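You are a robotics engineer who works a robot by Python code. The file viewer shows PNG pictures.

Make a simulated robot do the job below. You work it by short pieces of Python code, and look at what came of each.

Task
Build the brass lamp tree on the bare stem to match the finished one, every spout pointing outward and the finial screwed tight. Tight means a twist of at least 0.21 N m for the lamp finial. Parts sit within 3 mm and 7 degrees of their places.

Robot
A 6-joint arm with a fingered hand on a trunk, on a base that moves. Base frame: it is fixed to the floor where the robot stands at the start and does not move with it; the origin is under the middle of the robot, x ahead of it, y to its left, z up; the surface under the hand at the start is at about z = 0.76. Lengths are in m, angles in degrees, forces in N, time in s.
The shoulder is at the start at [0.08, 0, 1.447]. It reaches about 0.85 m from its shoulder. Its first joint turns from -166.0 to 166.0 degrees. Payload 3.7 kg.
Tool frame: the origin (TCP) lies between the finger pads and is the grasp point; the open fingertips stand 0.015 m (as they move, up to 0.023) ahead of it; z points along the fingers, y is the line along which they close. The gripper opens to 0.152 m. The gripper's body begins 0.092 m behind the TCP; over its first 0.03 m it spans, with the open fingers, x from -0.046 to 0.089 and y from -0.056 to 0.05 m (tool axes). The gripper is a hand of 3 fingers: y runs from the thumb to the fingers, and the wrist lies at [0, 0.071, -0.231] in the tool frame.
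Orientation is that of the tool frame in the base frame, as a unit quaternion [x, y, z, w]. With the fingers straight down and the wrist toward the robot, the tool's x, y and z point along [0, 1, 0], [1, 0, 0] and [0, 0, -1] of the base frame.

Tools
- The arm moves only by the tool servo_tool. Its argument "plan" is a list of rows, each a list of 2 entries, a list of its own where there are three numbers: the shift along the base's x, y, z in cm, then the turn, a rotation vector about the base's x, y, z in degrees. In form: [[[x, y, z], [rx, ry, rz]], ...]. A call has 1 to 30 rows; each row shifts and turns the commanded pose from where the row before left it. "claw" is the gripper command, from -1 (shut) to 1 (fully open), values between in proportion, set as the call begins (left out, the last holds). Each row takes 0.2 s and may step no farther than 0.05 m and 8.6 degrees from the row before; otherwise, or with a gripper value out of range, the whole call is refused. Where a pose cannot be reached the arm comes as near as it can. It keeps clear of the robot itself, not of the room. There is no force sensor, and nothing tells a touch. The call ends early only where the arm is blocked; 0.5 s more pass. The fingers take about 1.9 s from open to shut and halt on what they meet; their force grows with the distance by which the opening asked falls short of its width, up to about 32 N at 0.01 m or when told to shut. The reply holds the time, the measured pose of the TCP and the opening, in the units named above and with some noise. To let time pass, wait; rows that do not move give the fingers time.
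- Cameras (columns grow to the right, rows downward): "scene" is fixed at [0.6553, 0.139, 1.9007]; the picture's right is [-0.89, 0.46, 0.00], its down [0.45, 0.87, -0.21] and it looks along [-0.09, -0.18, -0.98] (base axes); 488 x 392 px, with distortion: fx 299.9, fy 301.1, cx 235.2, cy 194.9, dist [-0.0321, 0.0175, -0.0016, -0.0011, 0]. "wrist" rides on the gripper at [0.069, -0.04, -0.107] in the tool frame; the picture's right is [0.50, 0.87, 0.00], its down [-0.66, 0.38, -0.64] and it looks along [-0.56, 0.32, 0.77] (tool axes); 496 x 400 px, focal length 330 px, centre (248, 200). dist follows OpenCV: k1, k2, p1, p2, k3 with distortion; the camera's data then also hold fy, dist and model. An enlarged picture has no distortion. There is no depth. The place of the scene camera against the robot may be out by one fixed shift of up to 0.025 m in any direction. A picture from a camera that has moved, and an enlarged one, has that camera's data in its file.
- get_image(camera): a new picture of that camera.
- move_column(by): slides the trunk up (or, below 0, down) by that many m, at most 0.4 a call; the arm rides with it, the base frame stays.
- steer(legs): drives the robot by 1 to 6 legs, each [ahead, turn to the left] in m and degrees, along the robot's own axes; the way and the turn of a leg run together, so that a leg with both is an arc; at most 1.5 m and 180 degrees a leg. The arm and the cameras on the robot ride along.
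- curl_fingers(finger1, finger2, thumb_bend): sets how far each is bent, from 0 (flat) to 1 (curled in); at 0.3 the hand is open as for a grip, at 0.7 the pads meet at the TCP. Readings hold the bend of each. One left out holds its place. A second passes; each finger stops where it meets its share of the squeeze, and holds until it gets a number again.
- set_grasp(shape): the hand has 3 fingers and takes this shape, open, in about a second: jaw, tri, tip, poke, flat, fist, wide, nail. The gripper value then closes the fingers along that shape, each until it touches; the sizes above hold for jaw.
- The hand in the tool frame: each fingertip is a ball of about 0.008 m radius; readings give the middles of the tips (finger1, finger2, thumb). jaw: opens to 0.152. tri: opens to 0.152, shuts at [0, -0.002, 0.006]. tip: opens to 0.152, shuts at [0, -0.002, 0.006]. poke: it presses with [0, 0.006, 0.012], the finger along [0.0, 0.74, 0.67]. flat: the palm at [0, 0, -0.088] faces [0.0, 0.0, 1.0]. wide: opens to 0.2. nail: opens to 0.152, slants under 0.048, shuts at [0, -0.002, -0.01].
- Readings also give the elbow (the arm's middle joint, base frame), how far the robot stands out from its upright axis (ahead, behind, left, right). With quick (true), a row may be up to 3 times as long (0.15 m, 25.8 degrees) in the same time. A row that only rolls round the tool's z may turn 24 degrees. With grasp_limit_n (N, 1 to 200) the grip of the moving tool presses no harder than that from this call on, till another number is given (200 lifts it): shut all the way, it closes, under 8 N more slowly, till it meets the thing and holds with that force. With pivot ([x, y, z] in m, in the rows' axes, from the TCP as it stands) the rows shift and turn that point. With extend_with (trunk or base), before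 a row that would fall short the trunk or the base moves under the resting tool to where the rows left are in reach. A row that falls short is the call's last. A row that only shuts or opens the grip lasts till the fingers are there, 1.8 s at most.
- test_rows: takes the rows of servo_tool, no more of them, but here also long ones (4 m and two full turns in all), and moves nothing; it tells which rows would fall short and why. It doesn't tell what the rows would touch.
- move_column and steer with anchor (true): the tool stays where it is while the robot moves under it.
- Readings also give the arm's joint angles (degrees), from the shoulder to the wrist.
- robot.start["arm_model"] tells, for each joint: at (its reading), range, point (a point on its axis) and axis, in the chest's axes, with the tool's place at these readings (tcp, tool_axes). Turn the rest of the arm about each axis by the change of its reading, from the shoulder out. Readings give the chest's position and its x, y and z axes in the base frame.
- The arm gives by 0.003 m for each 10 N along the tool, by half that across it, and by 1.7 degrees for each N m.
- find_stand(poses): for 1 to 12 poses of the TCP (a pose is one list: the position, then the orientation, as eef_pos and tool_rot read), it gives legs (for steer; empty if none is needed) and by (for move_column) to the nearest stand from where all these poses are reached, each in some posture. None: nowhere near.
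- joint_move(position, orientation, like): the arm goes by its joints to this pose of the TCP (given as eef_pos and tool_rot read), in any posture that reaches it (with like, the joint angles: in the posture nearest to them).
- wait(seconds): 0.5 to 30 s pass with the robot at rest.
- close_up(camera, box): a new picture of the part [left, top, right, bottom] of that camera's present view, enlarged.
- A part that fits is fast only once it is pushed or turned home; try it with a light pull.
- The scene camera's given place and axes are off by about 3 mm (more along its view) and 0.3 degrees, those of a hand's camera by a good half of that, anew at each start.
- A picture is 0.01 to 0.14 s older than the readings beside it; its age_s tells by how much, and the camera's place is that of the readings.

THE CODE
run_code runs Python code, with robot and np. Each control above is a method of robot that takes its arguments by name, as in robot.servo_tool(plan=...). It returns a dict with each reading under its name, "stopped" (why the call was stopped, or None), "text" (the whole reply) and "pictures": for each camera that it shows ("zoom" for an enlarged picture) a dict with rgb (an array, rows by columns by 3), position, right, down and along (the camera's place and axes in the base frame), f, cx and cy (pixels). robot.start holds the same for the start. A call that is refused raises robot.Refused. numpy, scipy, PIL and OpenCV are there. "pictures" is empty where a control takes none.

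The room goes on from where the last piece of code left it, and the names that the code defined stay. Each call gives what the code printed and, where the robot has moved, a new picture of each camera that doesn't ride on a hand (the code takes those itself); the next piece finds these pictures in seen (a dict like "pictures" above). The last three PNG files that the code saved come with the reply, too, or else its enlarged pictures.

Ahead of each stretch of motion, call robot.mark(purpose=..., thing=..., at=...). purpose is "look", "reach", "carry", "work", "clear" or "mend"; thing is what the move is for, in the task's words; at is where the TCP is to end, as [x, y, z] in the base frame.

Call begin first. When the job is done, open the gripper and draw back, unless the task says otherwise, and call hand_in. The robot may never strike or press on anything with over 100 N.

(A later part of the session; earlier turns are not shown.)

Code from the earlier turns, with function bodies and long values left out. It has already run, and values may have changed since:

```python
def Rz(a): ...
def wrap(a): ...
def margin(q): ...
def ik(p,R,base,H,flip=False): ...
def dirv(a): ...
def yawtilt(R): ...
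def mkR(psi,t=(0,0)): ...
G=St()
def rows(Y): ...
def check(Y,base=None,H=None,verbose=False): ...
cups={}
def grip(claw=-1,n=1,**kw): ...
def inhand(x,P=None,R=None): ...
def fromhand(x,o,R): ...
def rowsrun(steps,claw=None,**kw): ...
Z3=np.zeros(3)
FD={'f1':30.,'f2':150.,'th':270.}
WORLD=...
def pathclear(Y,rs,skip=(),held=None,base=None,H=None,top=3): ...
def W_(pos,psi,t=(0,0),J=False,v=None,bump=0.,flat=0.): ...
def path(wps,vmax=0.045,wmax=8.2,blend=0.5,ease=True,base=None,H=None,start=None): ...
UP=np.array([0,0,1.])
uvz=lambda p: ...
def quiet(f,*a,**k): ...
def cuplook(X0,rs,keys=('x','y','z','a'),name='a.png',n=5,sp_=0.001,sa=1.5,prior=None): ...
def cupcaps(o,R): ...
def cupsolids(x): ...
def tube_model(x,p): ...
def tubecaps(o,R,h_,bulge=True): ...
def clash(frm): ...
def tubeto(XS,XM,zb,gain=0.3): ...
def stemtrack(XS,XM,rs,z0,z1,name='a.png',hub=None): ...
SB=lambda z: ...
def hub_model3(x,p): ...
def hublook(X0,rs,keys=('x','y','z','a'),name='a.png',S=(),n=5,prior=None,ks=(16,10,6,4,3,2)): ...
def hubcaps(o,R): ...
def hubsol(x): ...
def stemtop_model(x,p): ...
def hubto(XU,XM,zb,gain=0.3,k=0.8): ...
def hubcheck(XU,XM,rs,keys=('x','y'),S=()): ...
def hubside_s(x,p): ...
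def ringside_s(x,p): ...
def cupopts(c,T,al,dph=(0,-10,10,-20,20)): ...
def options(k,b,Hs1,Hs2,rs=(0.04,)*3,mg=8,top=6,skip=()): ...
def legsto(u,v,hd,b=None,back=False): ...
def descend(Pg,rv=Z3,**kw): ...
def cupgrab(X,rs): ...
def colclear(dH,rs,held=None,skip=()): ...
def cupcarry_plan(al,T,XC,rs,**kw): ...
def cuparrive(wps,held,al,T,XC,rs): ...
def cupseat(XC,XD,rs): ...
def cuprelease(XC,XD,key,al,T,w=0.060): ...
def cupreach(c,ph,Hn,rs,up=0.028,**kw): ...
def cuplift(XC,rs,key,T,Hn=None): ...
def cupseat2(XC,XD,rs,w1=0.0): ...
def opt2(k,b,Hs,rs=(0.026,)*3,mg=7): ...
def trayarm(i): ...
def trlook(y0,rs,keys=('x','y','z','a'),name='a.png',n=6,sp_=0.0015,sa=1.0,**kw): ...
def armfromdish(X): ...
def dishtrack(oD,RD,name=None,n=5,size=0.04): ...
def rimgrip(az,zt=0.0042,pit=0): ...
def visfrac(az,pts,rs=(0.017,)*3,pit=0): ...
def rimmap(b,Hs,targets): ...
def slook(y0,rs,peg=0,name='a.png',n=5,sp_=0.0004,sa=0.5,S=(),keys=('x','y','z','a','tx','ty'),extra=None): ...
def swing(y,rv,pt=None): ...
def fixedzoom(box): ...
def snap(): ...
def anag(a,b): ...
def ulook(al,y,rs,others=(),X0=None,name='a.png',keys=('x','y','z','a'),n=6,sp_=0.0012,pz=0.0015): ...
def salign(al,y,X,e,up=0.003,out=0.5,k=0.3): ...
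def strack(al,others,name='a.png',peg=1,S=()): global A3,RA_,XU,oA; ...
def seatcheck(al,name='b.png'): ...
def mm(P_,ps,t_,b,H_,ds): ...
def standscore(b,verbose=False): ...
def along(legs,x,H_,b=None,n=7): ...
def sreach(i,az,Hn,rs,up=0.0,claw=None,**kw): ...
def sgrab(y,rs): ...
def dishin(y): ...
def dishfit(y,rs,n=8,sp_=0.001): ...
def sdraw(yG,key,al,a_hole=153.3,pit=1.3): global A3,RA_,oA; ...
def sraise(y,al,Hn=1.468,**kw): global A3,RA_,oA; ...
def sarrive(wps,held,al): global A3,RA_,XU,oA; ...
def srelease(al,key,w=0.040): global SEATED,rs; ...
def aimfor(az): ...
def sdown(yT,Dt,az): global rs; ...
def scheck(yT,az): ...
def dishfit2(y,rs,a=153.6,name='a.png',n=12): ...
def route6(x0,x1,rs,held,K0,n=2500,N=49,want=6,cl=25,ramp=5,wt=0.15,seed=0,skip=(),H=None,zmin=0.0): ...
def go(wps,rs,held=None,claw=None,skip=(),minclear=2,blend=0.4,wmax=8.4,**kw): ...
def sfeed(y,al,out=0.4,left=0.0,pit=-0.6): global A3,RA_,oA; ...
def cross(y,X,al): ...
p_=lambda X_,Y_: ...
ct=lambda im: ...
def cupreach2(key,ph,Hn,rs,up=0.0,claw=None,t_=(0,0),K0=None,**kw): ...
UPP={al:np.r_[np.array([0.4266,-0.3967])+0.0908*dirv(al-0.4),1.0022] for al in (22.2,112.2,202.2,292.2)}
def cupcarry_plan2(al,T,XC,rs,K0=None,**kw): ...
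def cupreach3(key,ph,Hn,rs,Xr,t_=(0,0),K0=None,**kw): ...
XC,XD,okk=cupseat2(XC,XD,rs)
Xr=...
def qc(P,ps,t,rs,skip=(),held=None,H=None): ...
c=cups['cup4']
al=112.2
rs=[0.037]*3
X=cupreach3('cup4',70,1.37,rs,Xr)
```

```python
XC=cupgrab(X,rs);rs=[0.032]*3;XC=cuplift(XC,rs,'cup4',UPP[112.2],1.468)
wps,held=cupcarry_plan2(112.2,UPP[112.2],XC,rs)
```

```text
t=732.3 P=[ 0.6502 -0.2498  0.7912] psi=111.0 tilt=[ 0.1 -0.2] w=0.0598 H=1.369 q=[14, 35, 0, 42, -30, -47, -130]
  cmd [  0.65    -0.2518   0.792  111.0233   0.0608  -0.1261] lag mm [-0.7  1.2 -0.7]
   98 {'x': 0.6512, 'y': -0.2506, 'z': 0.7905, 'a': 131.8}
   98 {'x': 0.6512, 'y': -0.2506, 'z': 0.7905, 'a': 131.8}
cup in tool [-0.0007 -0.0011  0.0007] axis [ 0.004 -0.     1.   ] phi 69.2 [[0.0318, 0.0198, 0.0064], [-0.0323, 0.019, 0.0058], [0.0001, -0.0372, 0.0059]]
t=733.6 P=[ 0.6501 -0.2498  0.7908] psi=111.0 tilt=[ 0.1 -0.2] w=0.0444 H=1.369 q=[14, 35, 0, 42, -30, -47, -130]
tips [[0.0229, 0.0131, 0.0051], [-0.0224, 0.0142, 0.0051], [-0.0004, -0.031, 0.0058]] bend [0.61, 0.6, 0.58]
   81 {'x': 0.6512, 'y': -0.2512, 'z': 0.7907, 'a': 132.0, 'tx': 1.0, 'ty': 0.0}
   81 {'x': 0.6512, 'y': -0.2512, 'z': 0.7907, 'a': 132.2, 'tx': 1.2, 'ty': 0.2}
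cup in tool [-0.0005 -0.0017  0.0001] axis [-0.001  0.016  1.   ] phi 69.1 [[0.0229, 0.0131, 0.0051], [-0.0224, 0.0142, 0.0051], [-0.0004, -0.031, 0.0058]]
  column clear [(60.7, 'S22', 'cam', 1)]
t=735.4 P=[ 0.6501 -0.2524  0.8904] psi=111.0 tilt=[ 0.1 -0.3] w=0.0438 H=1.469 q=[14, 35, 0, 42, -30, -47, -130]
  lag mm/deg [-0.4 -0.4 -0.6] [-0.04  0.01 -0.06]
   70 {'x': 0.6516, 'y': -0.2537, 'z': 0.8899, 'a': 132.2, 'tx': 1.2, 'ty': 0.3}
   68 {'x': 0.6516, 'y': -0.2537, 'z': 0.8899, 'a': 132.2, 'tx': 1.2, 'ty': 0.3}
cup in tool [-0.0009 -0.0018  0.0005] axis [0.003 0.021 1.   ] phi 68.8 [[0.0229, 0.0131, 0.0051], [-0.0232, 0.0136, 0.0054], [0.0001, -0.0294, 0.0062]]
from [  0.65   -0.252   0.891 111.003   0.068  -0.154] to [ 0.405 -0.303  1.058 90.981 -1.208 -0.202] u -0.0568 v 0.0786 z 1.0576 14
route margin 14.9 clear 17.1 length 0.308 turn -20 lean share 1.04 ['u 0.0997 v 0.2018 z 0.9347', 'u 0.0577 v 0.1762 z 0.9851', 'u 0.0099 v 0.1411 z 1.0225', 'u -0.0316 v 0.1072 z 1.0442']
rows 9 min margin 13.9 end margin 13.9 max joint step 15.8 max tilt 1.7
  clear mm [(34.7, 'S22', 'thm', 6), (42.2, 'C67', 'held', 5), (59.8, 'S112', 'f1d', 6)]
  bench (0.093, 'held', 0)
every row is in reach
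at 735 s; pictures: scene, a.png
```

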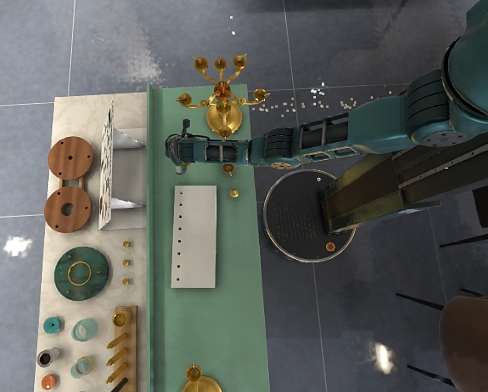

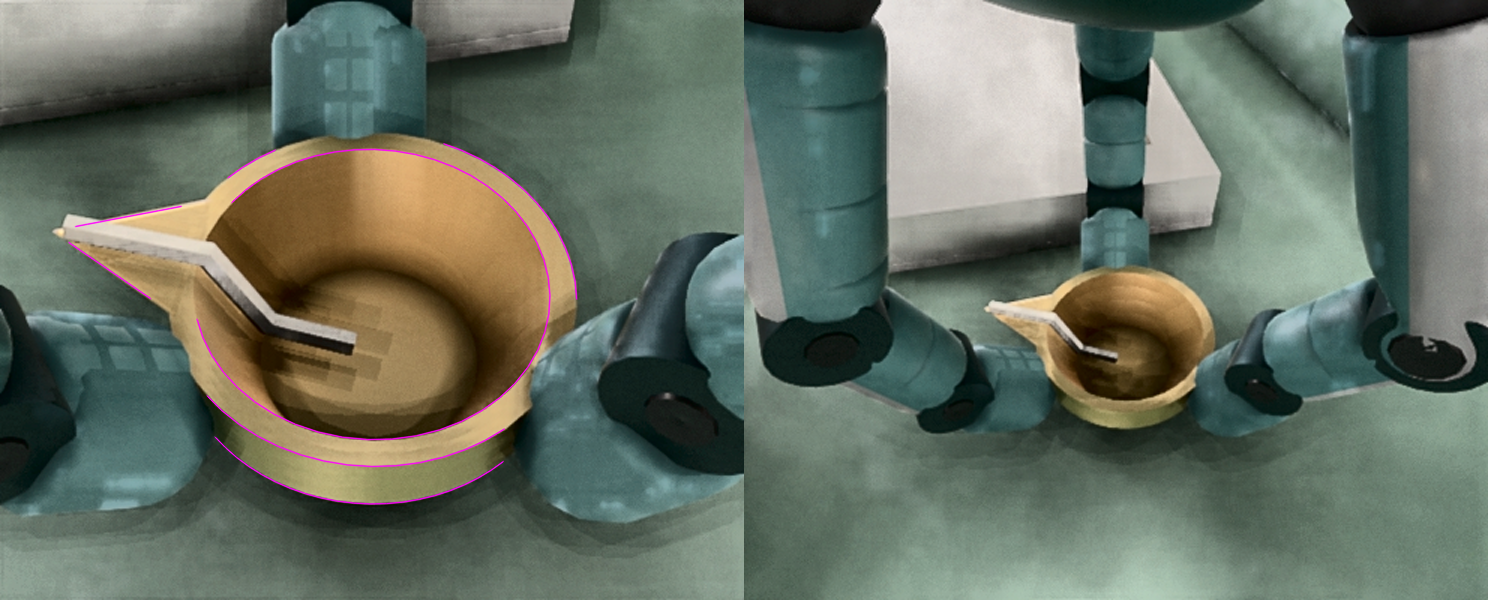

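```python
XC,XD=cuparrive(wps,held,112.2,UPP[112.2],XC,rs);XD0=dict(XD)
```

```text
rows 9 min margin 13.9 end margin 13.9 max joint step 15.8 max tilt 1.7
  clear mm [(9.3, 'S112', 'held', 9), (34.7, 'S22', 'thm', 6), (42.2, 'C67', 'held', 5)]
  steps 8.4 0.045
t=737.5 P=[ 0.4025 -0.3023  1.0574] psi=91.1 tilt=[-1.5 -0.1] w=0.043 H=1.469 q=[40, 15, 0, 114, -18, -91, -158]
  lag mm/deg [-2.9  0.4  0.1] [ 0.06 -0.21  0.14]
   68 {'x': 0.4031, 'y': -0.3044, 'z': 1.0572, 'a': 112.3, 'tx': -0.5, 'ty': -0.1}
   66 {'x': 0.4031, 'y': -0.3044, 'z': 1.0573, 'a': 112.3, 'tx': -0.4, 'ty': -0.0}
cup in tool [-0.0006 -0.0021  0.0003] axis [-0.001  0.017  1.   ] phi 68.7 [[0.0229, 0.0131, 0.0051], [-0.0232, 0.0136, 0.0054], [0.0001, -0.0294, 0.0062]]
   45 {'x': 0.3917, 'y': -0.3122, 'a': 112.2}
   44 {'x': 0.3917, 'y': -0.3122, 'a': 112.2}
foot minus dish: out 2.7 left -13.6 up 23.5  yaw 0.1 tilt [-0.5 -0.1]
   59 {'x': 0.3911, 'y': -0.3125, 'z': 1.0036, 'a': 112.1}
   59 {'x': 0.3911, 'y': -0.3125, 'z': 1.0036, 'a': 112.2}
foot minus dish: out 2.6 left -14.2 up 21.7  yaw 0.2 tilt [-0.5 -0.1]
at 738 s; pictures: scene, a.png
```

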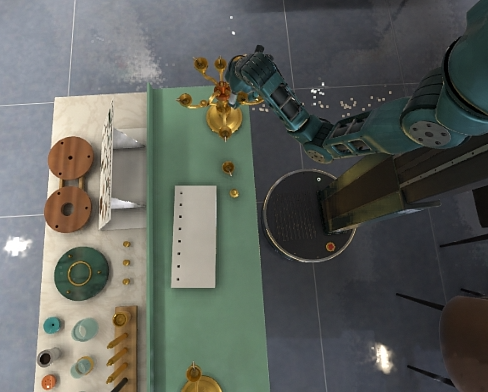

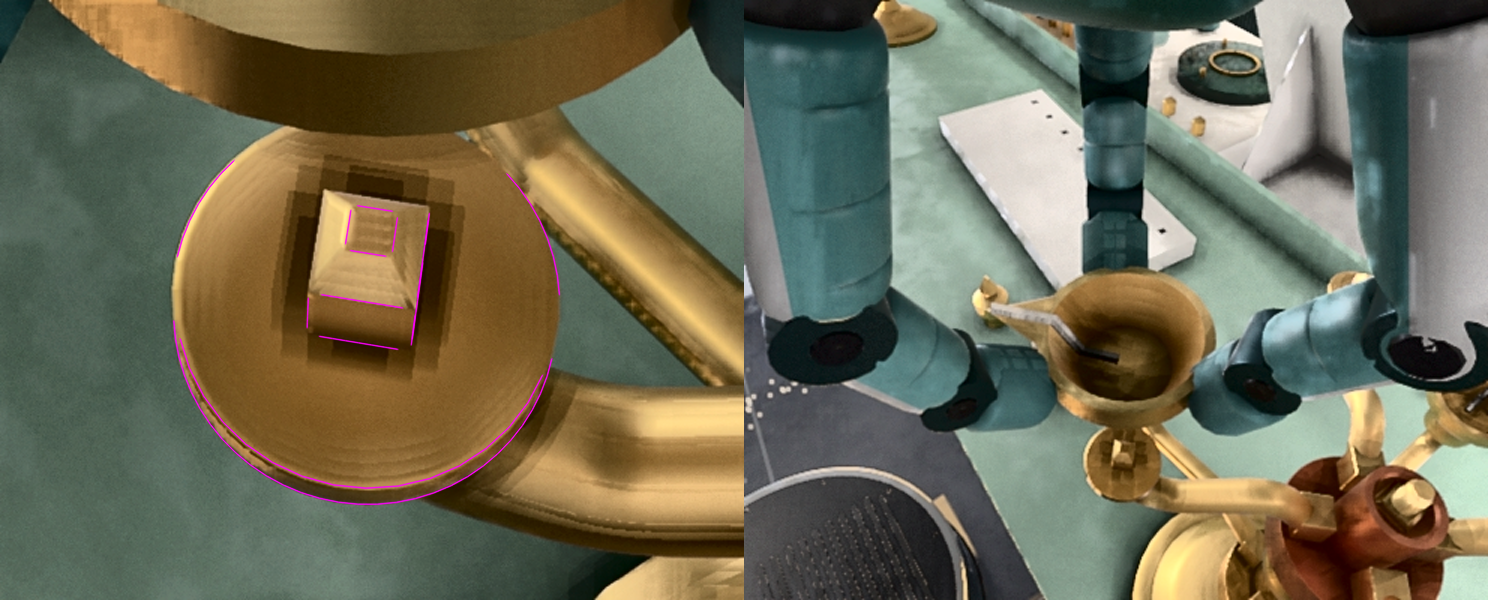

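```python
XC,XD,okk=cupseat(XC,XD,rs);print(okk)
if okk: Xr=cuprelease(XC,XD,'C112',112.2,UPP[112.2],0.058)
```

```text
t=738.7 P=[ 0.3902 -0.3098  1.0488] psi=90.7 tilt=[-1.  -0.2] w=0.043 H=1.469 q=[43, 15, 0, 112, -17, -89, -159]
  cmd [ 0.3913 -0.3106  1.0494 90.8341 -0.9956 -0.0685] lag mm [-0.6  0.7 -1.1]
   67 {'x': 0.3908, 'y': -0.3119, 'z': 1.0487, 'a': 111.9, 'tx': 0.1, 'ty': -0.0}
   60 {'x': 0.3909, 'y': -0.3119, 'z': 1.0485, 'a': 111.9, 'tx': 0.0, 'ty': -0.2}
cup in tool [-0.0006 -0.0021  0.0001] axis [0.003 0.019 1.   ] phi 68.8 [[0.0229, 0.0131, 0.0051], [-0.0232, 0.0136, 0.0054], [0.0001, -0.0294, 0.0062]]
   20 {'x': 0.3894, 'y': -0.3127}
   20 {'x': 0.3894, 'y': -0.3127}
foot minus dish: out 0.3 left -1.7 up 13.1  yaw -0.2 tilt [ 0.1 -0. ]
t=740.0 P=[ 0.3912 -0.3109  1.0423] psi=91.2 tilt=[-1.  -0.3] w=0.0432 H=1.469 q=[43, 14, 0, 111, -16, -88, -159]
  cmd [ 0.3899 -0.3114  1.0413 91.0517 -1.0666 -0.0457] lag mm [1.  0.9 0.7]
   65 {'x': 0.3919, 'y': -0.3129, 'z': 1.0422, 'a': 112.4, 'tx': -0.2, 'ty': -0.1}
   63 {'x': 0.3919, 'y': -0.3129, 'z': 1.0422, 'a': 112.5, 'tx': -0.1, 'ty': -0.0}
cup in tool [-0.0007 -0.002   0.0002] axis [0.004 0.015 1.   ] phi 68.7 [[0.0229, 0.0131, 0.0051], [-0.0224, 0.0137, 0.0063], [0.0002, -0.0302, 0.0044]]
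foot above dish 6.6 moved in hand [-0.1  0.1  0.1]
t=741.3 P=[ 0.3891 -0.3115  1.0339] psi=91.2 tilt=[-1.  -0.2] w=0.0436 H=1.469 q=[43, 14, 0, 110, -16, -86, -159]
  cmd [ 0.3899 -0.3114  1.0339 91.0517 -1.0666 -0.0457] lag mm [-0.2 -0.1 -0.1]
   60 {'x': 0.3899, 'y': -0.3133, 'z': 1.0337, 'a': 112.4, 'tx': -0.2, 'ty': 0.1}
   54 {'x': 0.39, 'y': -0.3133, 'z': 1.0336, 'a': 112.5, 'tx': -0.1, 'ty': 0.0}
cup in tool [-0.0008 -0.0018  0.0002] axis [0.005 0.014 1.   ] phi 68.8 [[0.0229, 0.0131, 0.0051], [-0.0224, 0.0137, 0.0063], [0.0002, -0.0302, 0.0044]]
foot above dish -1.8
True
t=742.4 P=[ 0.3895 -0.3122  1.0334] psi=91.2 tilt=[-1.1 -0.2] w=0.0592 H=1.469 q=[43, 14, 0, 110, -16, -86, -159]
tips [[0.0334, 0.0192, 0.0056], [-0.0322, 0.0182, 0.0055], [0.0005, -0.0372, 0.0065]] bend [0.55, 0.55, 0.54]
   74 {'x': 0.3891, 'y': -0.3118, 'z': 1.032, 'a': 113.1, 'tx': -0.8, 'ty': -0.5}
   68 {'x': 0.3891, 'y': -0.3118, 'z': 1.032, 'a': 113.2, 'tx': -0.7, 'ty': -0.5}
cup in tool [0.0004 0.0005 0.0014] axis [-0.006  0.006  1.   ] phi 68.1 [[0.0334, 0.0192, 0.0056], [-0.0322, 0.0182, 0.0055], [0.0005, -0.0372, 0.0065]]
rim above dish 28.4 tilt [-0.8 -0.5] yaw 0.9
at 742 s; pictures: scene, a.png, b.png
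```

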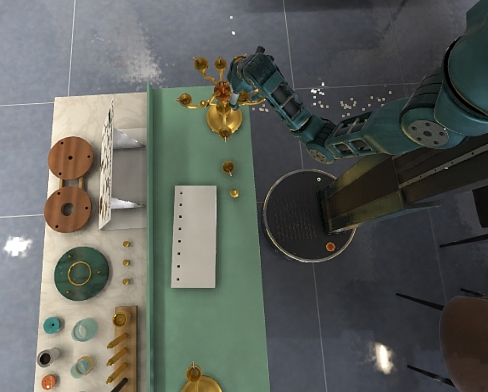

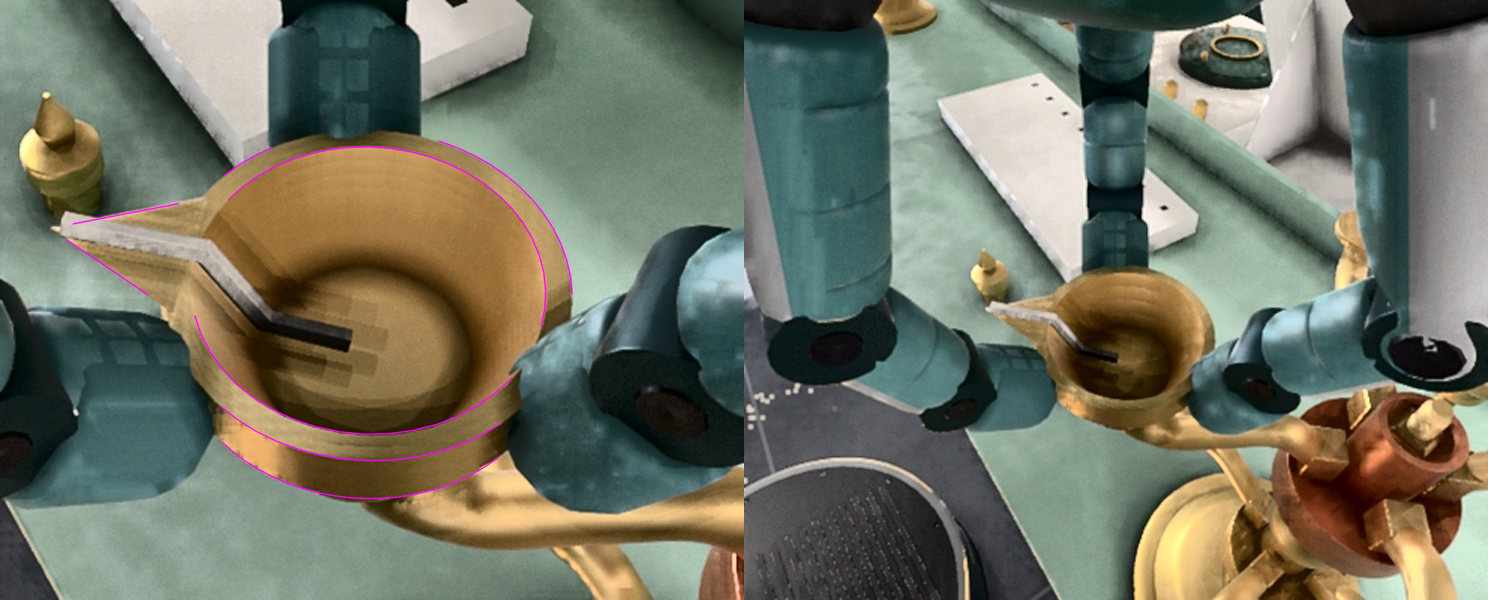

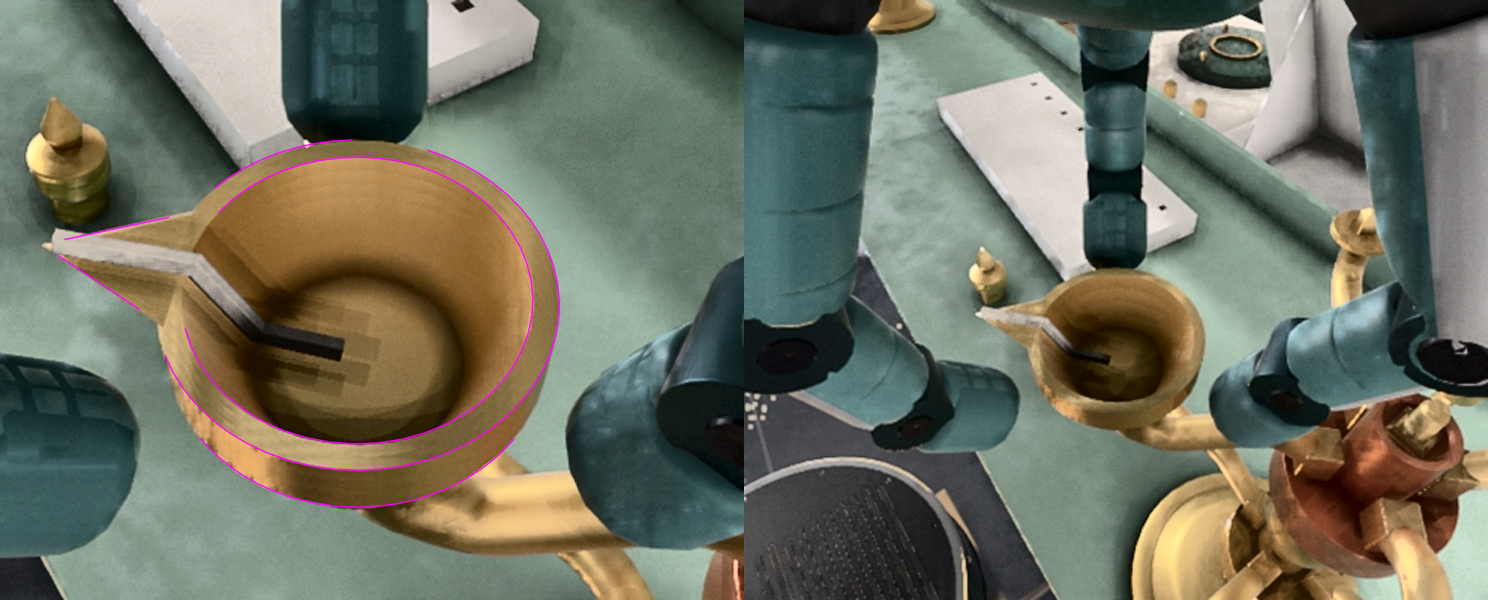

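```python
c=cups['cup5'];al=22.2;res=[]
for ph in (68,75,90,105,112,188,200,215,230,312,330,348):
  for tl in (0,4,6,9,12):
    for dr in ((0,) if tl==0 else range(6,186,20)):
        t_=-tl*dirv(dr-90)[:2];psg=c['a']-90+ph;P0=np.array([c['x'],c['y'],0.793]);R_=mkR(psg,t_)
        cl=qc(P0,psg,t_,[0.038]*3,('cup5',),None,1.37)
        if cl[0]<6: continue
        mg=max((round(margin(ik(P0,R_,G.base,H))),H) for H in (1.30,1.37,1.42,1.468))
        Rf=Rz(al-c['a'])@R_;Pf=UPP[al]+UP*0.034;q=ik(Pf,Rf,G.base,1.468);mf=margin(q)
        if mg[0]<3 or mf<3: continue
        y_,tt=yawtilt(Rf)
        res.append((ph,tl,dr,cl,mg,round(mf),round(q[6]),qc(Pf,y_,tt,[0.037]*3,('S22',))))
for ph in sorted({r[0] for r in res}):
    for tl in (0,4,6,9,12):
        rr=sorted([r for r in res if r[0]==ph and r[1]==tl],key=lambda r:-r[3][0])[:2]
        for r in rr: print(r)
```

```text
(68, 4, 86, (10.6, 'C67', 'palm'), (34, 1.42), 5, -54, (45.5, 'sleeveOn', 'thd'))
(75, 4, 66, (10.9, 'C67', 'palm'), (37, 1.42), 6, -61, (43.7, 'sleeveOn', 'thd'))
(75, 4, 86, (10.6, 'C67', 'palm'), (38, 1.42), 4, -63, (43.6, 'sleeveOn', 'thd'))
(75, 6, 86, (15.2, 'C67', 'palm'), (38, 1.42), 5, -61, (44.4, 'sleeveOn', 'tht'))
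(75, 6, 106, (13.5, 'C67', 'palm'), (39, 1.468), 3, -63, (44.0, 'sleeveOn', 'tht'))
(75, 9, 86, (22.1, 'C67', 'palm'), (38, 1.42), 7, -57, (45.4, 'sleeveOn', 'tht'))
(75, 9, 106, (19.7, 'C67', 'palm'), (40, 1.468), 3, -61, (44.8, 'sleeveOn', 'tht'))
(75, 12, 106, (26.0, 'C67', 'palm'), (40, 1.468), 3, -59, (45.6, 'sleeveOn', 'tht'))
(90, 4, 66, (10.9, 'C67', 'palm'), (46, 1.42), 8, -79, (41.8, 'sleeveOn', 'thd'))
(90, 4, 86, (10.6, 'C67', 'palm'), (47, 1.42), 8, -79, (41.9, 'sleeveOn', 'thd'))
(90, 6, 66, (15.6, 'C67', 'palm'), (46, 1.42), 9, -78, (42.6, 'sleeveOn', 'tht'))
(90, 6, 86, (15.2, 'C67', 'palm'), (47, 1.42), 8, -78, (42.7, 'sleeveOn', 'tht'))
(90, 9, 66, (22.6, 'C67', 'palm'), (45, 1.42), 11, -75, (43.7, 'sleeveOn', 'tht'))
(90, 9, 86, (22.1, 'C67', 'palm'), (47, 1.42), 8, -76, (43.8, 'sleeveOn', 'tht'))
(90, 12, 86, (28.9, 'C67', 'palm'), (47, 1.42), 9, -74, (45.0, 'sleeveOn', 'tht'))
(90, 12, 106, (26.0, 'C67', 'palm'), (50, 1.42), 8, -76, (44.6, 'sleeveOn', 'tht'))
(105, 4, 106, (9.4, 'C67', 'palm'), (55, 1.42), 14, -94, (43.8, 'sleeveOn', 'thd'))
(105, 4, 86, (8.8, 'C67', 'cam'), (55, 1.42), 13, -94, (43.8, 'sleeveOn', 'thd'))
(105, 6, 106, (13.5, 'C67', 'palm'), (58, 1.42), 14, -94, (44.6, 'sleeveOn', 'tht'))
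(105, 6, 86, (11.9, 'C67', 'cam'), (57, 1.42), 14, -94, (44.5, 'sleeveOn', 'tht'))
(105, 9, 106, (19.7, 'C67', 'palm'), (60, 1.42), 14, -92, (45.6, 'sleeveOn', 'tht'))
(105, 9, 86, (16.9, 'C67', 'cam'), (57, 1.42), 14, -92, (45.6, 'sleeveOn', 'tht'))
(105, 12, 106, (25.8, 'C67', 'cam'), (61, 1.42), 14, -91, (46.8, 'sleeveOn', 'tht'))
(105, 12, 86, (22.2, 'C67', 'cam'), (57, 1.42), 14, -91, (46.7, 'sleeveOn', 'tht'))
(112, 6, 146, (6.0, 'C67', 'cam'), (52, 1.468), 18, -100, (46.0, 'sleeveOn', 'thd'))
(112, 9, 126, (11.6, 'C67', 'cam'), (52, 1.468), 18, -99, (47.4, 'sleeveOn', 'tht'))
(112, 9, 146, (10.0, 'C67', 'palm'), (53, 1.468), 18, -99, (47.0, 'sleeveOn', 'thd'))
(112, 12, 126, (17.8, 'C67', 'cam'), (56, 1.42), 18, -97, (48.5, 'sleeveOn', 'tht'))
(112, 12, 106, (15.9, 'C67', 'cam'), (58, 1.42), 17, -98, (48.7, 'sleeveOn', 'tht'))
(215, 6, 86, (10.3, 'C67', 'wrist'), (43, 1.468), 18, 154, (42.9, 'sleeveOn', 'f1t'))
(215, 6, 106, (10.0, 'C67', 'wrist'), (43, 1.468), 18, 154, (42.8, 'sleeveOn', 'f1t'))
(215, 9, 86, (17.5, 'C67', 'wrist'), (46, 1.468), 18, 154, (44.0, 'sleeveOn', 'f1t'))
(215, 9, 106, (17.0, 'C67', 'wrist'), (46, 1.468), 18, 154, (43.8, 'sleeveOn', 'f1t'))
(215, 12, 86, (24.8, 'C67', 'wrist'), (48, 1.468), 17, 155, (45.2, 'sleeveOn', 'f1t'))
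(215, 12, 106, (24.2, 'C67', 'wrist'), (49, 1.468), 18, 154, (45.0, 'sleeveOn', 'f1t'))
(230, 9, 86, (12.7, 'C67', 'wrist'), (41, 1.468), 32, 140, (46.8, 'sleeveOn', 'f1t'))
(230, 9, 66, (11.9, 'C67', 'wrist'), (38, 1.468), 31, 140, (46.3, 'sleeveOn', 'f1t'))
(230, 12, 86, (20.0, 'C67', 'wrist'), (44, 1.468), 32, 140, (47.9, 'sleeveOn', 'f1t'))
(230, 12, 66, (19.0, 'C67', 'wrist'), (40, 1.468), 30, 141, (47.1, 'sleeveOn', 'f1t'))
(312, 4, 66, (8.8, 'C67', 'palm'), (11, 1.42), 5, 59, (44.5, 'sleeveOn', 'f2d'))
(312, 6, 66, (13.8, 'C67', 'palm'), (10, 1.42), 6, 59, (45.3, 'sleeveOn', 'f2t'))
(312, 6, 86, (12.1, 'C67', 'wrist'), (8, 1.42), 3, 62, (45.1, 'sleeveOn', 'f2t'))
(312, 9, 86, (18.4, 'C67', 'wrist'), (8, 1.42), 4, 63, (46.0, 'sleeveOn', 'f2t'))
(312, 12, 86, (25.1, 'C67', 'wrist'), (8, 1.42), 4, 64, (47.0, 'sleeveOn', 'f2t'))
at 742 s; pictures: none, as the robot has not moved
```

```python
c=cups['cup5'];P0=np.array([c['x'],c['y'],0.793])
for ph,tl,dr in ((85,7,70),(90,7,70),(95,7,76),(100,7,86),(100,9,86),(95,9,76),(90,9,70),(105,9,100),(215,9,86),(215,8,90)):
    t_=-tl*dirv(dr-90)[:2];psg=c['a']-90+ph;R_=mkR(psg,t_);Rf=Rz(22.2-c['a'])@R_;Pf=UPP[22.2]+UP*0.034
    print(ph,tl,dr,'place',[round(margin(ik(Pf+UP*d,Rf,G.base,1.468))) for d in (-0.003,0.025)],'pick',[round(margin(ik(P0+UP*d,R_,G.base,1.468))) for d in (-0.003,0.036)],[qc(P0-R_[:,2]*d,psg,t_,[0.038]*3,('cup5',),None,1.468)[::2] for d in (0,0.012,0.024,0.036,0.05,0.07,0.1)])
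print(FD)
```

```text
85 7 70 place [9, 3] pick [36, 45] [(18.0, 'palm'), (20.4, 'palm'), (16.5, 'thp'), (11.7, 'thp'), (6.1, 'thp'), (-1.3, 'thp'), (3.4, 'thm')]
90 7 70 place [10, 5] pick [38, 48] [(18.0, 'palm'), (20.4, 'palm'), (17.7, 'thp'), (13.2, 'thp'), (8.2, 'thp'), (2.0, 'thp'), (6.4, 'thm')]
95 7 76 place [11, 6] pick [41, 52] [(17.9, 'palm'), (20.3, 'palm'), (18.9, 'thp'), (14.7, 'thp'), (10.2, 'thp'), (4.9, 'thp'), (9.1, 'thm')]
100 7 86 place [12, 8] pick [44, 56] [(17.5, 'palm'), (19.9, 'palm'), (19.6, 'thp'), (15.8, 'thp'), (11.7, 'thp'), (7.1, 'thp'), (11.1, 'thm')]
100 9 86 place [12, 8] pick [43, 56] [(22.1, 'palm'), (24.7, 'palm'), (22.3, 'thp'), (18.3, 'thp'), (14.0, 'thp'), (8.9, 'thp'), (14.1, 'thp')]
95 9 76 place [11, 7] pick [40, 51] [(22.6, 'palm'), (25.2, 'palm'), (21.7, 'thp'), (17.5, 'thp'), (12.9, 'thp'), (7.2, 'thp'), (12.8, 'thm')]
90 9 70 place [11, 5] pick [37, 47] [(22.7, 'palm'), (25.3, 'thp'), (20.6, 'thp'), (16.1, 'thp'), (11.1, 'thp'), (4.6, 'thp'), (10.6, 'thm')]
105 9 100 place [14, 11] pick [47, 60] [(19.2, 'cam'), (20.3, 'cam'), (21.9, 'thp'), (18.0, 'thp'), (13.9, 'thp'), (9.2, 'thp'), (13.9, 'thp')]
215 9 86 place [18, 17] pick [44, 46] [(17.5, 'wrist'), (24.1, 'palm'), (20.5, 'f1p'), (16.0, 'f1p'), (11.1, 'f1p'), (4.8, 'f1p'), (10.5, 'f1m')]
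215 8 90 place [18, 17] pick [44, 45] [(15.1, 'wrist'), (21.4, 'palm'), (18.7, 'f1p'), (14.2, 'f1p'), (9.2, 'f1p'), (2.8, 'f1p'), (7.7, 'f1m')]
{'f1': 30.0, 'f2': 150.0, 'th': 270.0}
at 742 s; pictures: none, as the robot has not moved
```

```python
c=cups['cup5'];t5=-8*dirv(88-90)[:2];psg=c['a']-90+102;R5=mkR(psg,t5);P05=np.array([c['x'],c['y'],0.792]);Pp=P05-R5[:,2]*0.034
rs=[0.038]*3
o_=inhand(Xr)[0];sh=G.R@np.r_[(o_[:2]-[0,0.0012])*0.8,0];x0=G.cmd.copy();x0[:3]+=sh+UP*0.028
x1=np.r_[Pp,psg,t5];print(x0.round(3),x1.round(3),R5[:,2].round(3),uvz(x0[:3]),uvz(Pp))
K0=[np.r_[x0[:3]+[0.02,0.05,0.01],92,0,0],np.r_[0.455,-0.17,0.99,93,-4,0],np.r_[0.49,-0.135,0.90,94,-8,0],np.r_[0.51,-0.155,0.845,94,-8,0]]
w_,cost=route6(x0,x1,rs,None,K0,n=1500,cl=28,want=8,N=41)
wps=[W_(G.cmd[:3]+sh+UP*0.006,x0[3],x0[4:],v=0.012),W_(x0[:3],x0[3],x0[4:],v=0.02)]+w_
Y=path(wps,start=G.cmd,wmax=8.4,blend=0.4);check(Y);pathclear(Y[4:],rs,top=5);print(Y.round(3));print(robot.test_rows(plan=rows(Y))['text'].split('\n')[0])
```

```text
[ 0.39  -0.312  1.062 91.052 -1.067 -0.046] [ 0.511 -0.183  0.826 94.076 -7.995  0.279] [-0.005 -0.139 -0.99 ] u -0.0671 v 0.0642 z 1.0619 u -0.0062 v 0.2304 z 0.8257
route cost -12.7 margin 11.5 clear 27.6 length 0.382 tilt 8 ['u -0.0559 v 0.1205 z 1.0735 psi 93', 'u -0.0324 v 0.2132 z 0.9861 psi 94', 'u -0.0162 v 0.2626 z 0.8999 psi 94', 'u -0.0089 v 0.2539 z 0.8491 psi 94']
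rows 12 min margin 12.1 end margin 57.3 max joint step 10.9 max tilt 8.0
  clear mm [(18.7, 'C67', 'thp', 8), (22.0, 'cup5', 'f2t', 8), (27.8, 'L65', 'thp', 8), (28.1, 'C112', 'tht', 1), (46.5, 'finial', 'f2d', 7)]
[[ 0.39  -0.311  1.034 91.052 -1.067 -0.046]
 [ 0.39  -0.312  1.039 91.052 -1.067 -0.045]
 [ 0.391 -0.31   1.057 91.179 -1.202  0.087]
 [ 0.406 -0.288  1.075 92.463 -2.658  1.353]
 [ 0.429 -0.256  1.065 93.44  -4.122  1.998]
 [ 0.449 -0.229  1.04  93.664 -4.88   1.768]
 [ 0.467 -0.206  1.01  93.703 -5.405  1.385]
 [ 0.484 -0.184  0.978 93.717 -5.815  1.067]
 [ 0.5   -0.165  0.944 93.769 -6.157  0.925]
 [ 0.512 -0.153  0.907 93.851 -6.572  0.897]
 [ 0.518 -0.155  0.866 93.897 -7.336  0.7  ]
 [ 0.515 -0.172  0.837 93.986 -7.875  0.411]
 [ 0.511 -0.183  0.826 94.076 -7.995  0.279]]
every row is in reach
at 742 s; pictures: scene
```

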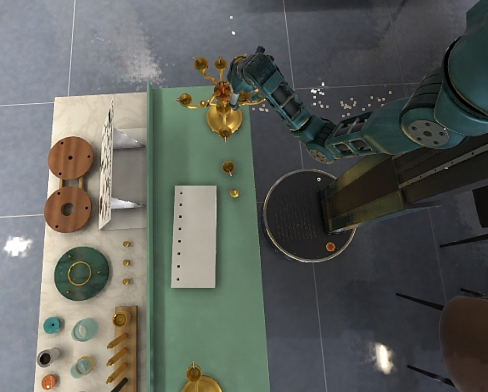

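```python
print(pathclear(Y[2:5],rs))
robot.mark(purpose='reach',thing='cup',at=[float(v) for v in P05])
go(wps,rs,minclear=-3)
X=cuplook(dict(c,z=0.7915),rs,sp_=0.002,n=8)
```

```text
clear mm [(18.2, 'C112', 'f1t', 1), (42.7, 'S112', 'tht', 1), (82.4, 'S202', 'tht', 1)]
[(18.2, 'C112', 'f1t', 1), (42.7, 'S112', 'tht', 1), (82.4, 'S202', 'tht', 1)]
rows 12 min margin 12.1 end margin 57.3 max joint step 10.9 max tilt 8.0
  clear mm [(3.5, 'C112', 'f2t', 1), (18.7, 'C67', 'thp', 12), (22.0, 'cup5', 'f2t', 12)]
  steps 8.4 0.045
t=745.3 P=[ 0.5116 -0.1806  0.8244] psi=94.1 tilt=[-7.8  0.3] w=0.0602 H=1.469 q=[9, 6, 0, 71, -48, -57, -105]
  lag mm/deg [-0.3  3.1 -1.4] [0.12 0.18 0.01]
   100 {'x': 0.5109, 'y': -0.1875, 'z': 0.7907, 'a': 82.2}
   100 {'x': 0.5109, 'y': -0.1875, 'z': 0.7907, 'a': 82.2}
cup in tool [ 0.0007 -0.0022  0.0343] axis [-0.015  0.135  0.991] phi 102.0 [[0.0334, 0.0192, 0.0056], [-0.0328, 0.0192, 0.0056], [0.0002, -0.0372, 0.0065]]
at 745 s; pictures: scene, a.png
```

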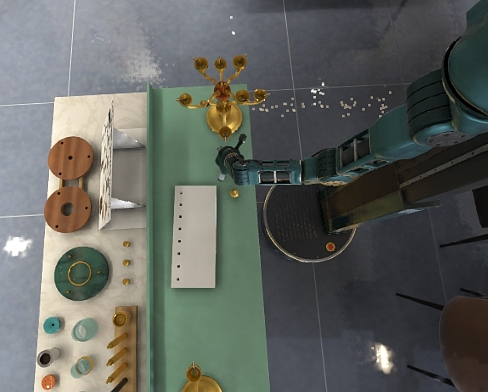

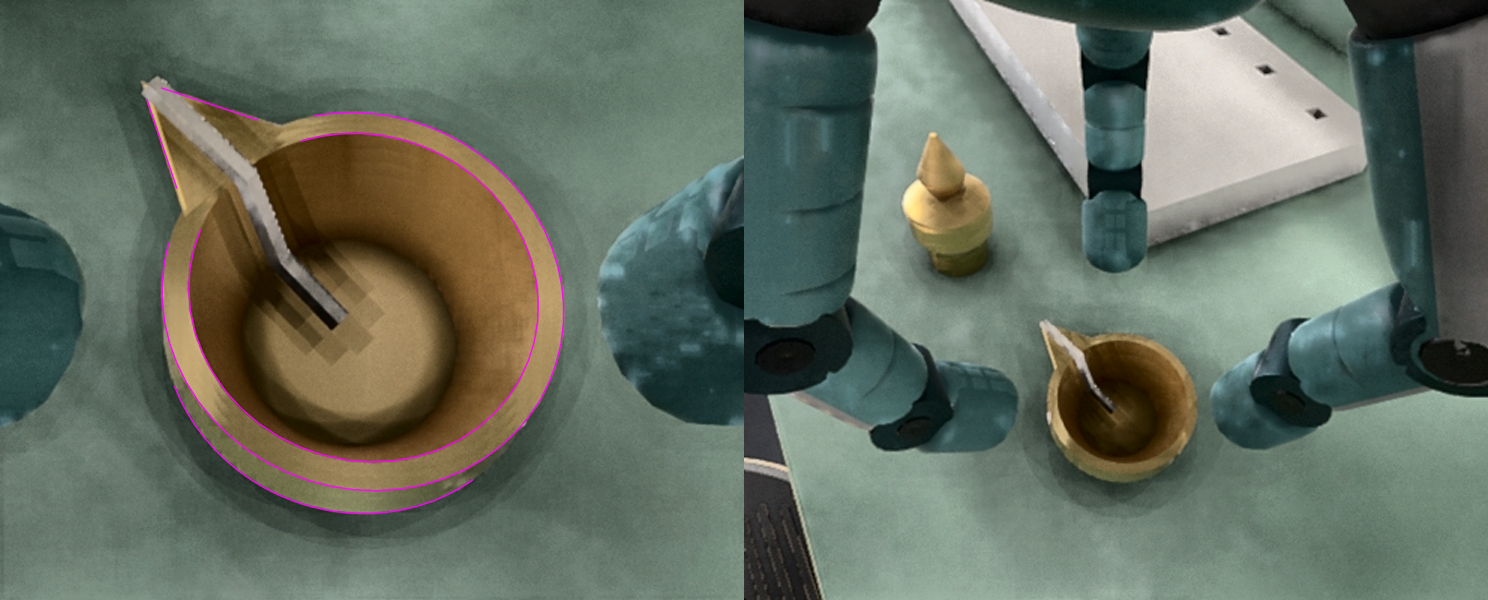

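```python
descend(np.array([X['x'],X['y']+0.0008,X['z']+0.001]))
X=cuplook(X,rs);o,R=inhand(X)
print(qc(G.P,G.psi,G.t,rs,('cup5',)))
if np.linalg.norm(o[:2])<0.0035 and -0.002<o[2]<0.0022:
    grip(-1,grasp_limit_n=16)
    XC=cuplook(X,[0.032]*3,keys=('x','y','z','a','tx','ty'),prior=dict(a=1.0),name='b.png')
```

```text
t=746.6 P=[ 0.5099 -0.1867  0.7916] psi=94.2 tilt=[-7.9  0.4] w=0.0602 H=1.469 q=[10, 10, 0, 59, -53, -51, -97]
  cmd [ 0.5107 -0.1876  0.7921 94.117  -7.933   0.2816] lag mm [-0.4  0.3 -0.7]
   91 {'x': 0.51, 'y': -0.1873, 'z': 0.7902, 'a': 82.3}
   91 {'x': 0.51, 'y': -0.1873, 'z': 0.7902, 'a': 82.4}
cup in tool [-0.0001 -0.0003  0.0015] axis [-0.016  0.137  0.99 ] phi 101.9 [[0.0334, 0.0192, 0.0056], [-0.0328, 0.0192, 0.0056], [0.0002, -0.0372, 0.0065]]
(20.6, 'C67', 'palm')
t=747.9 P=[ 0.5099 -0.1865  0.7912] psi=94.2 tilt=[-7.9  0.4] w=0.0443 H=1.469 q=[10, 10, 0, 59, -52, -51, -97]
tips [[0.0242, 0.0143, 0.0043], [-0.0255, 0.015, 0.0065], [0.0003, -0.0299, 0.006]] bend [0.6, 0.59, 0.58]
   84 {'x': 0.5098, 'y': -0.1873, 'z': 0.7902, 'a': 82.1, 'tx': -0.1, 'ty': 0.2}
   83 {'x': 0.5098, 'y': -0.1873, 'z': 0.7902, 'a': 82.2, 'tx': 0.0, 'ty': 0.3}
cup in tool [ 0.0001 -0.0006  0.0011] axis [-0.013  0.135  0.991] phi 102.1 [[0.0242, 0.0143, 0.0043], [-0.0255, 0.015, 0.0065], [0.0003, -0.0299, 0.006]]
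at 748 s; pictures: scene, a.png, b.png
```

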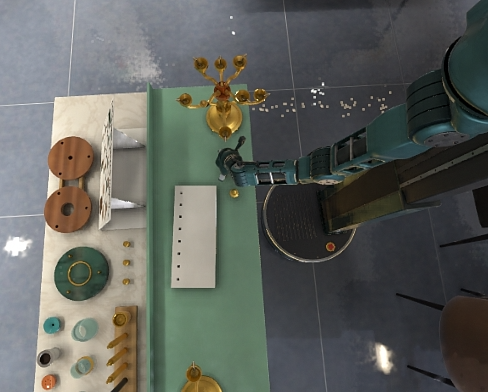

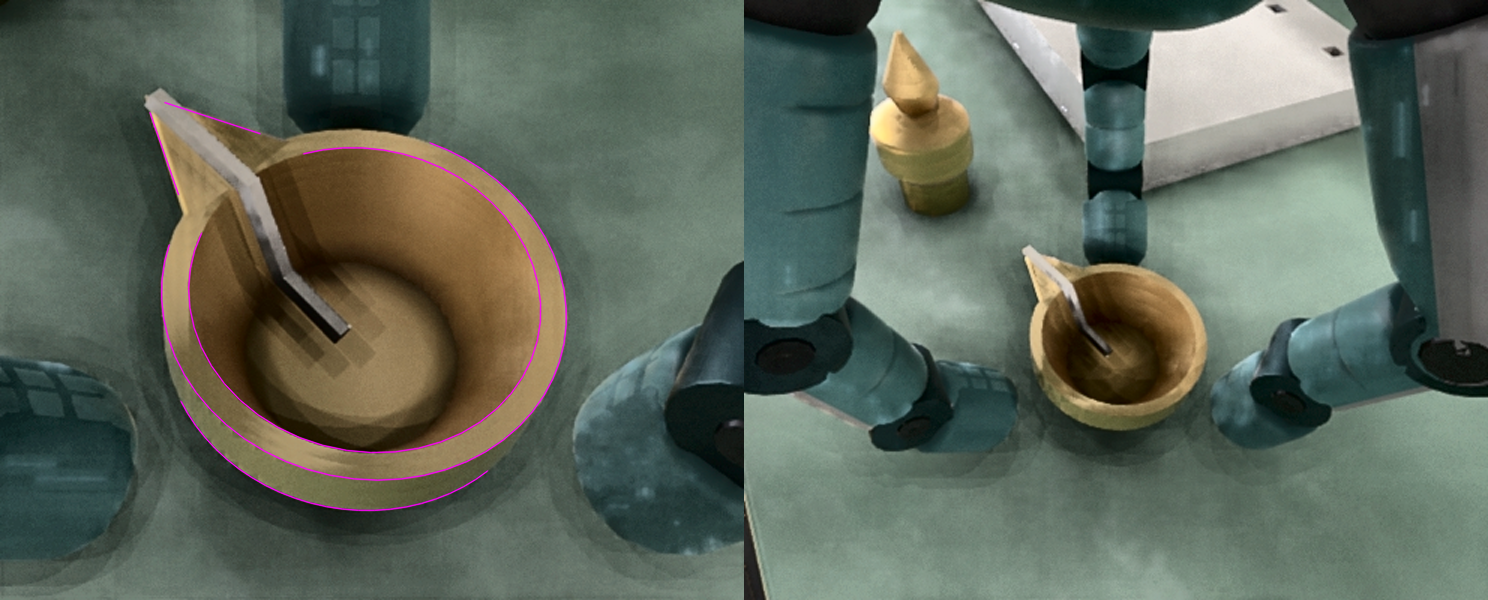

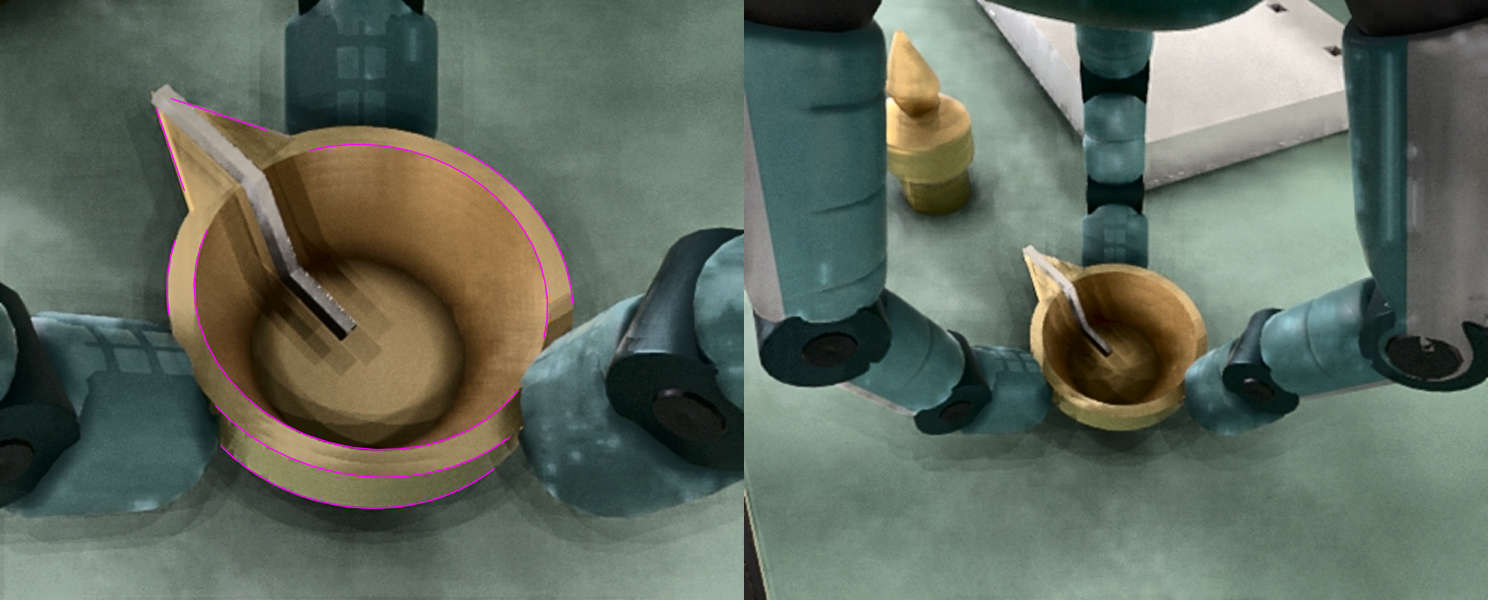

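```python
rs=[0.032]*3;oC,RC=inhand(XC);held=cupcaps(oC,RC);WORLD.pop('cup5')
robot.mark(purpose='carry',thing='cup',at=[float(v) for v in UPP[22.2]+UP*0.033])
rowsrun([(np.array([0,a,z]),Z3) for a,z in ((0.0005,0.005),(0.004,0.012),(0.006,0.012),(0.003,0.005))])
XC=cuplook(fromhand(XC,oC,RC),rs,keys=('x','y','z','a','tx','ty'));print((inhand(XC)[0]-oC)*1e3)
wps,held=cupcarry_plan2(22.2,UPP[22.2],XC,rs,K0=[((0.0,0.26,0.89),0.15),((0.03,0.22,0.98),0.45),((0.055,0.15,1.05),0.8)])
```

```text
t=749.2 P=[ 0.5124 -0.1731  0.8275] psi=94.2 tilt=[-7.9  0.4] w=0.0439 H=1.469 q=[8, 6, 0, 73, -48, -59, -104]
  cmd [ 0.5107 -0.1741  0.8261 94.117  -7.933   0.2816] lag mm [0.8 0.4 0.7]
   72 {'x': 0.5123, 'y': -0.1737, 'z': 0.8264, 'a': 82.4, 'tx': -0.3, 'ty': 0.1}
   70 {'x': 0.5122, 'y': -0.1737, 'z': 0.8264, 'a': 82.5, 'tx': -0.3, 'ty': 0.1}
cup in tool [ 0.0002 -0.0004  0.0012] axis [-0.016  0.132  0.991] phi 101.8 [[0.0242, 0.0143, 0.0043], [-0.0245, 0.0138, 0.0047], [0.0, -0.0296, 0.0054]]
[0.1051 0.2409 0.0474]
from [ 0.511 -0.174  0.826 94.117 -7.933  0.282] to [ 0.525 -0.369  1.058 33.981 -3.48   6.778] u 0.0799 v 0.0649 z 1.0583 12
route cost -11.2 margin 11.8 clear 20.9 length 0.352 tilt 8 ['u 0.0339 v 0.2508 z 0.8832 psi 91', 'u 0.0632 v 0.1922 z 0.9633 psi 74', 'u 0.0921 v 0.1169 z 1.0446 psi 51']
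rows 10 min margin 11.8 end margin 11.8 max joint step 8.3 max tilt 7.9
  clear mm [(27.1, 'C67', 'thp', 1), (27.4, 'S22', 'tht', 7), (38.5, 'L65', 'thp', 1)]
  bench (0.028, 'held', 0)
every row is in reach
at 749 s; pictures: scene, a.png
```

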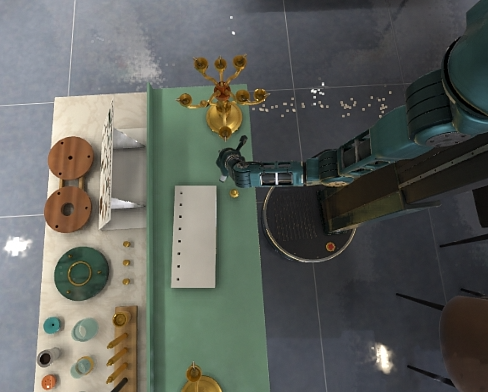

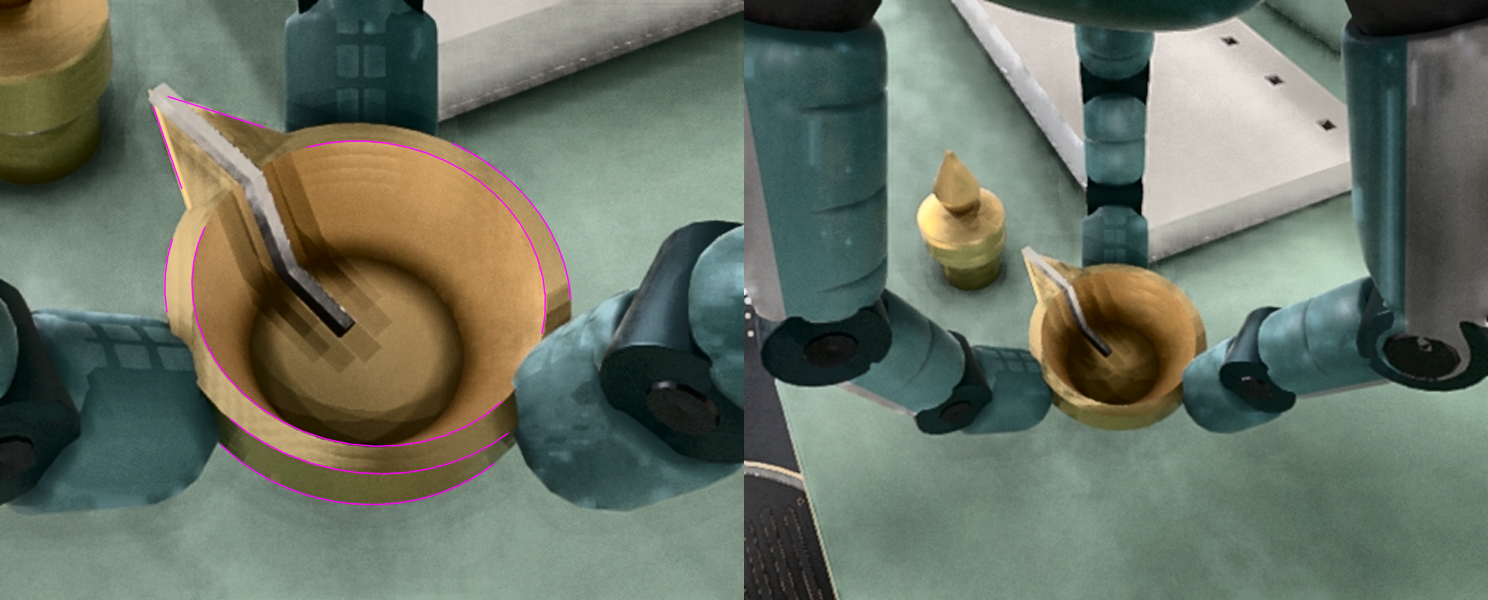

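```python
XC,XD=cuparrive(wps,held,22.2,UPP[22.2],XC,rs);XD0=dict(XD)
```

```text
rows 10 min margin 11.8 end margin 11.8 max joint step 8.3 max tilt 7.9
  clear mm [(9.8, 'S22', 'held', 10), (27.1, 'C67', 'thp', 1), (38.5, 'L65', 'thp', 1)]
  steps 8.4 0.045
t=751.7 P=[ 0.524  -0.3707  1.0588] psi=34.0 tilt=[-3.3  6.7] w=0.0436 H=1.469 q=[26, 50, 0, 47, -48, -103, -90]
  lag mm/deg [-1.  -1.2 -0.1] [-0.08  0.1  -0.05]
   65 {'x': 0.5234, 'y': -0.3708, 'z': 1.0576, 'a': 22.1, 'tx': 0.4, 'ty': 0.4}
   62 {'x': 0.5234, 'y': -0.3709, 'z': 1.0576, 'a': 22.2, 'tx': 0.4, 'ty': 0.3}
cup in tool [ 0.0001 -0.0004  0.0012] axis [-0.007  0.127  0.992] phi 101.9 [[0.0242, 0.0143, 0.0043], [-0.0249, 0.0142, 0.0066], [0.0, -0.0296, 0.0054]]
   46 {'x': 0.5117, 'y': -0.3621, 'a': 21.1}
   38 {'x': 0.5117, 'y': -0.3621, 'a': 22.6}
foot minus dish: out 7.4 left -12.2 up 23.9  yaw 1.0 tilt [0.4 0.4]
   58 {'x': 0.511, 'y': -0.3618, 'z': 1.0037, 'a': 23.7}
   55 {'x': 0.511, 'y': -0.3617, 'z': 1.0038, 'a': 23.9}
foot minus dish: out 8.2 left -12.7 up 22.0  yaw -1.6 tilt [0.4 0.4]
at 752 s; pictures: scene, a.png
```

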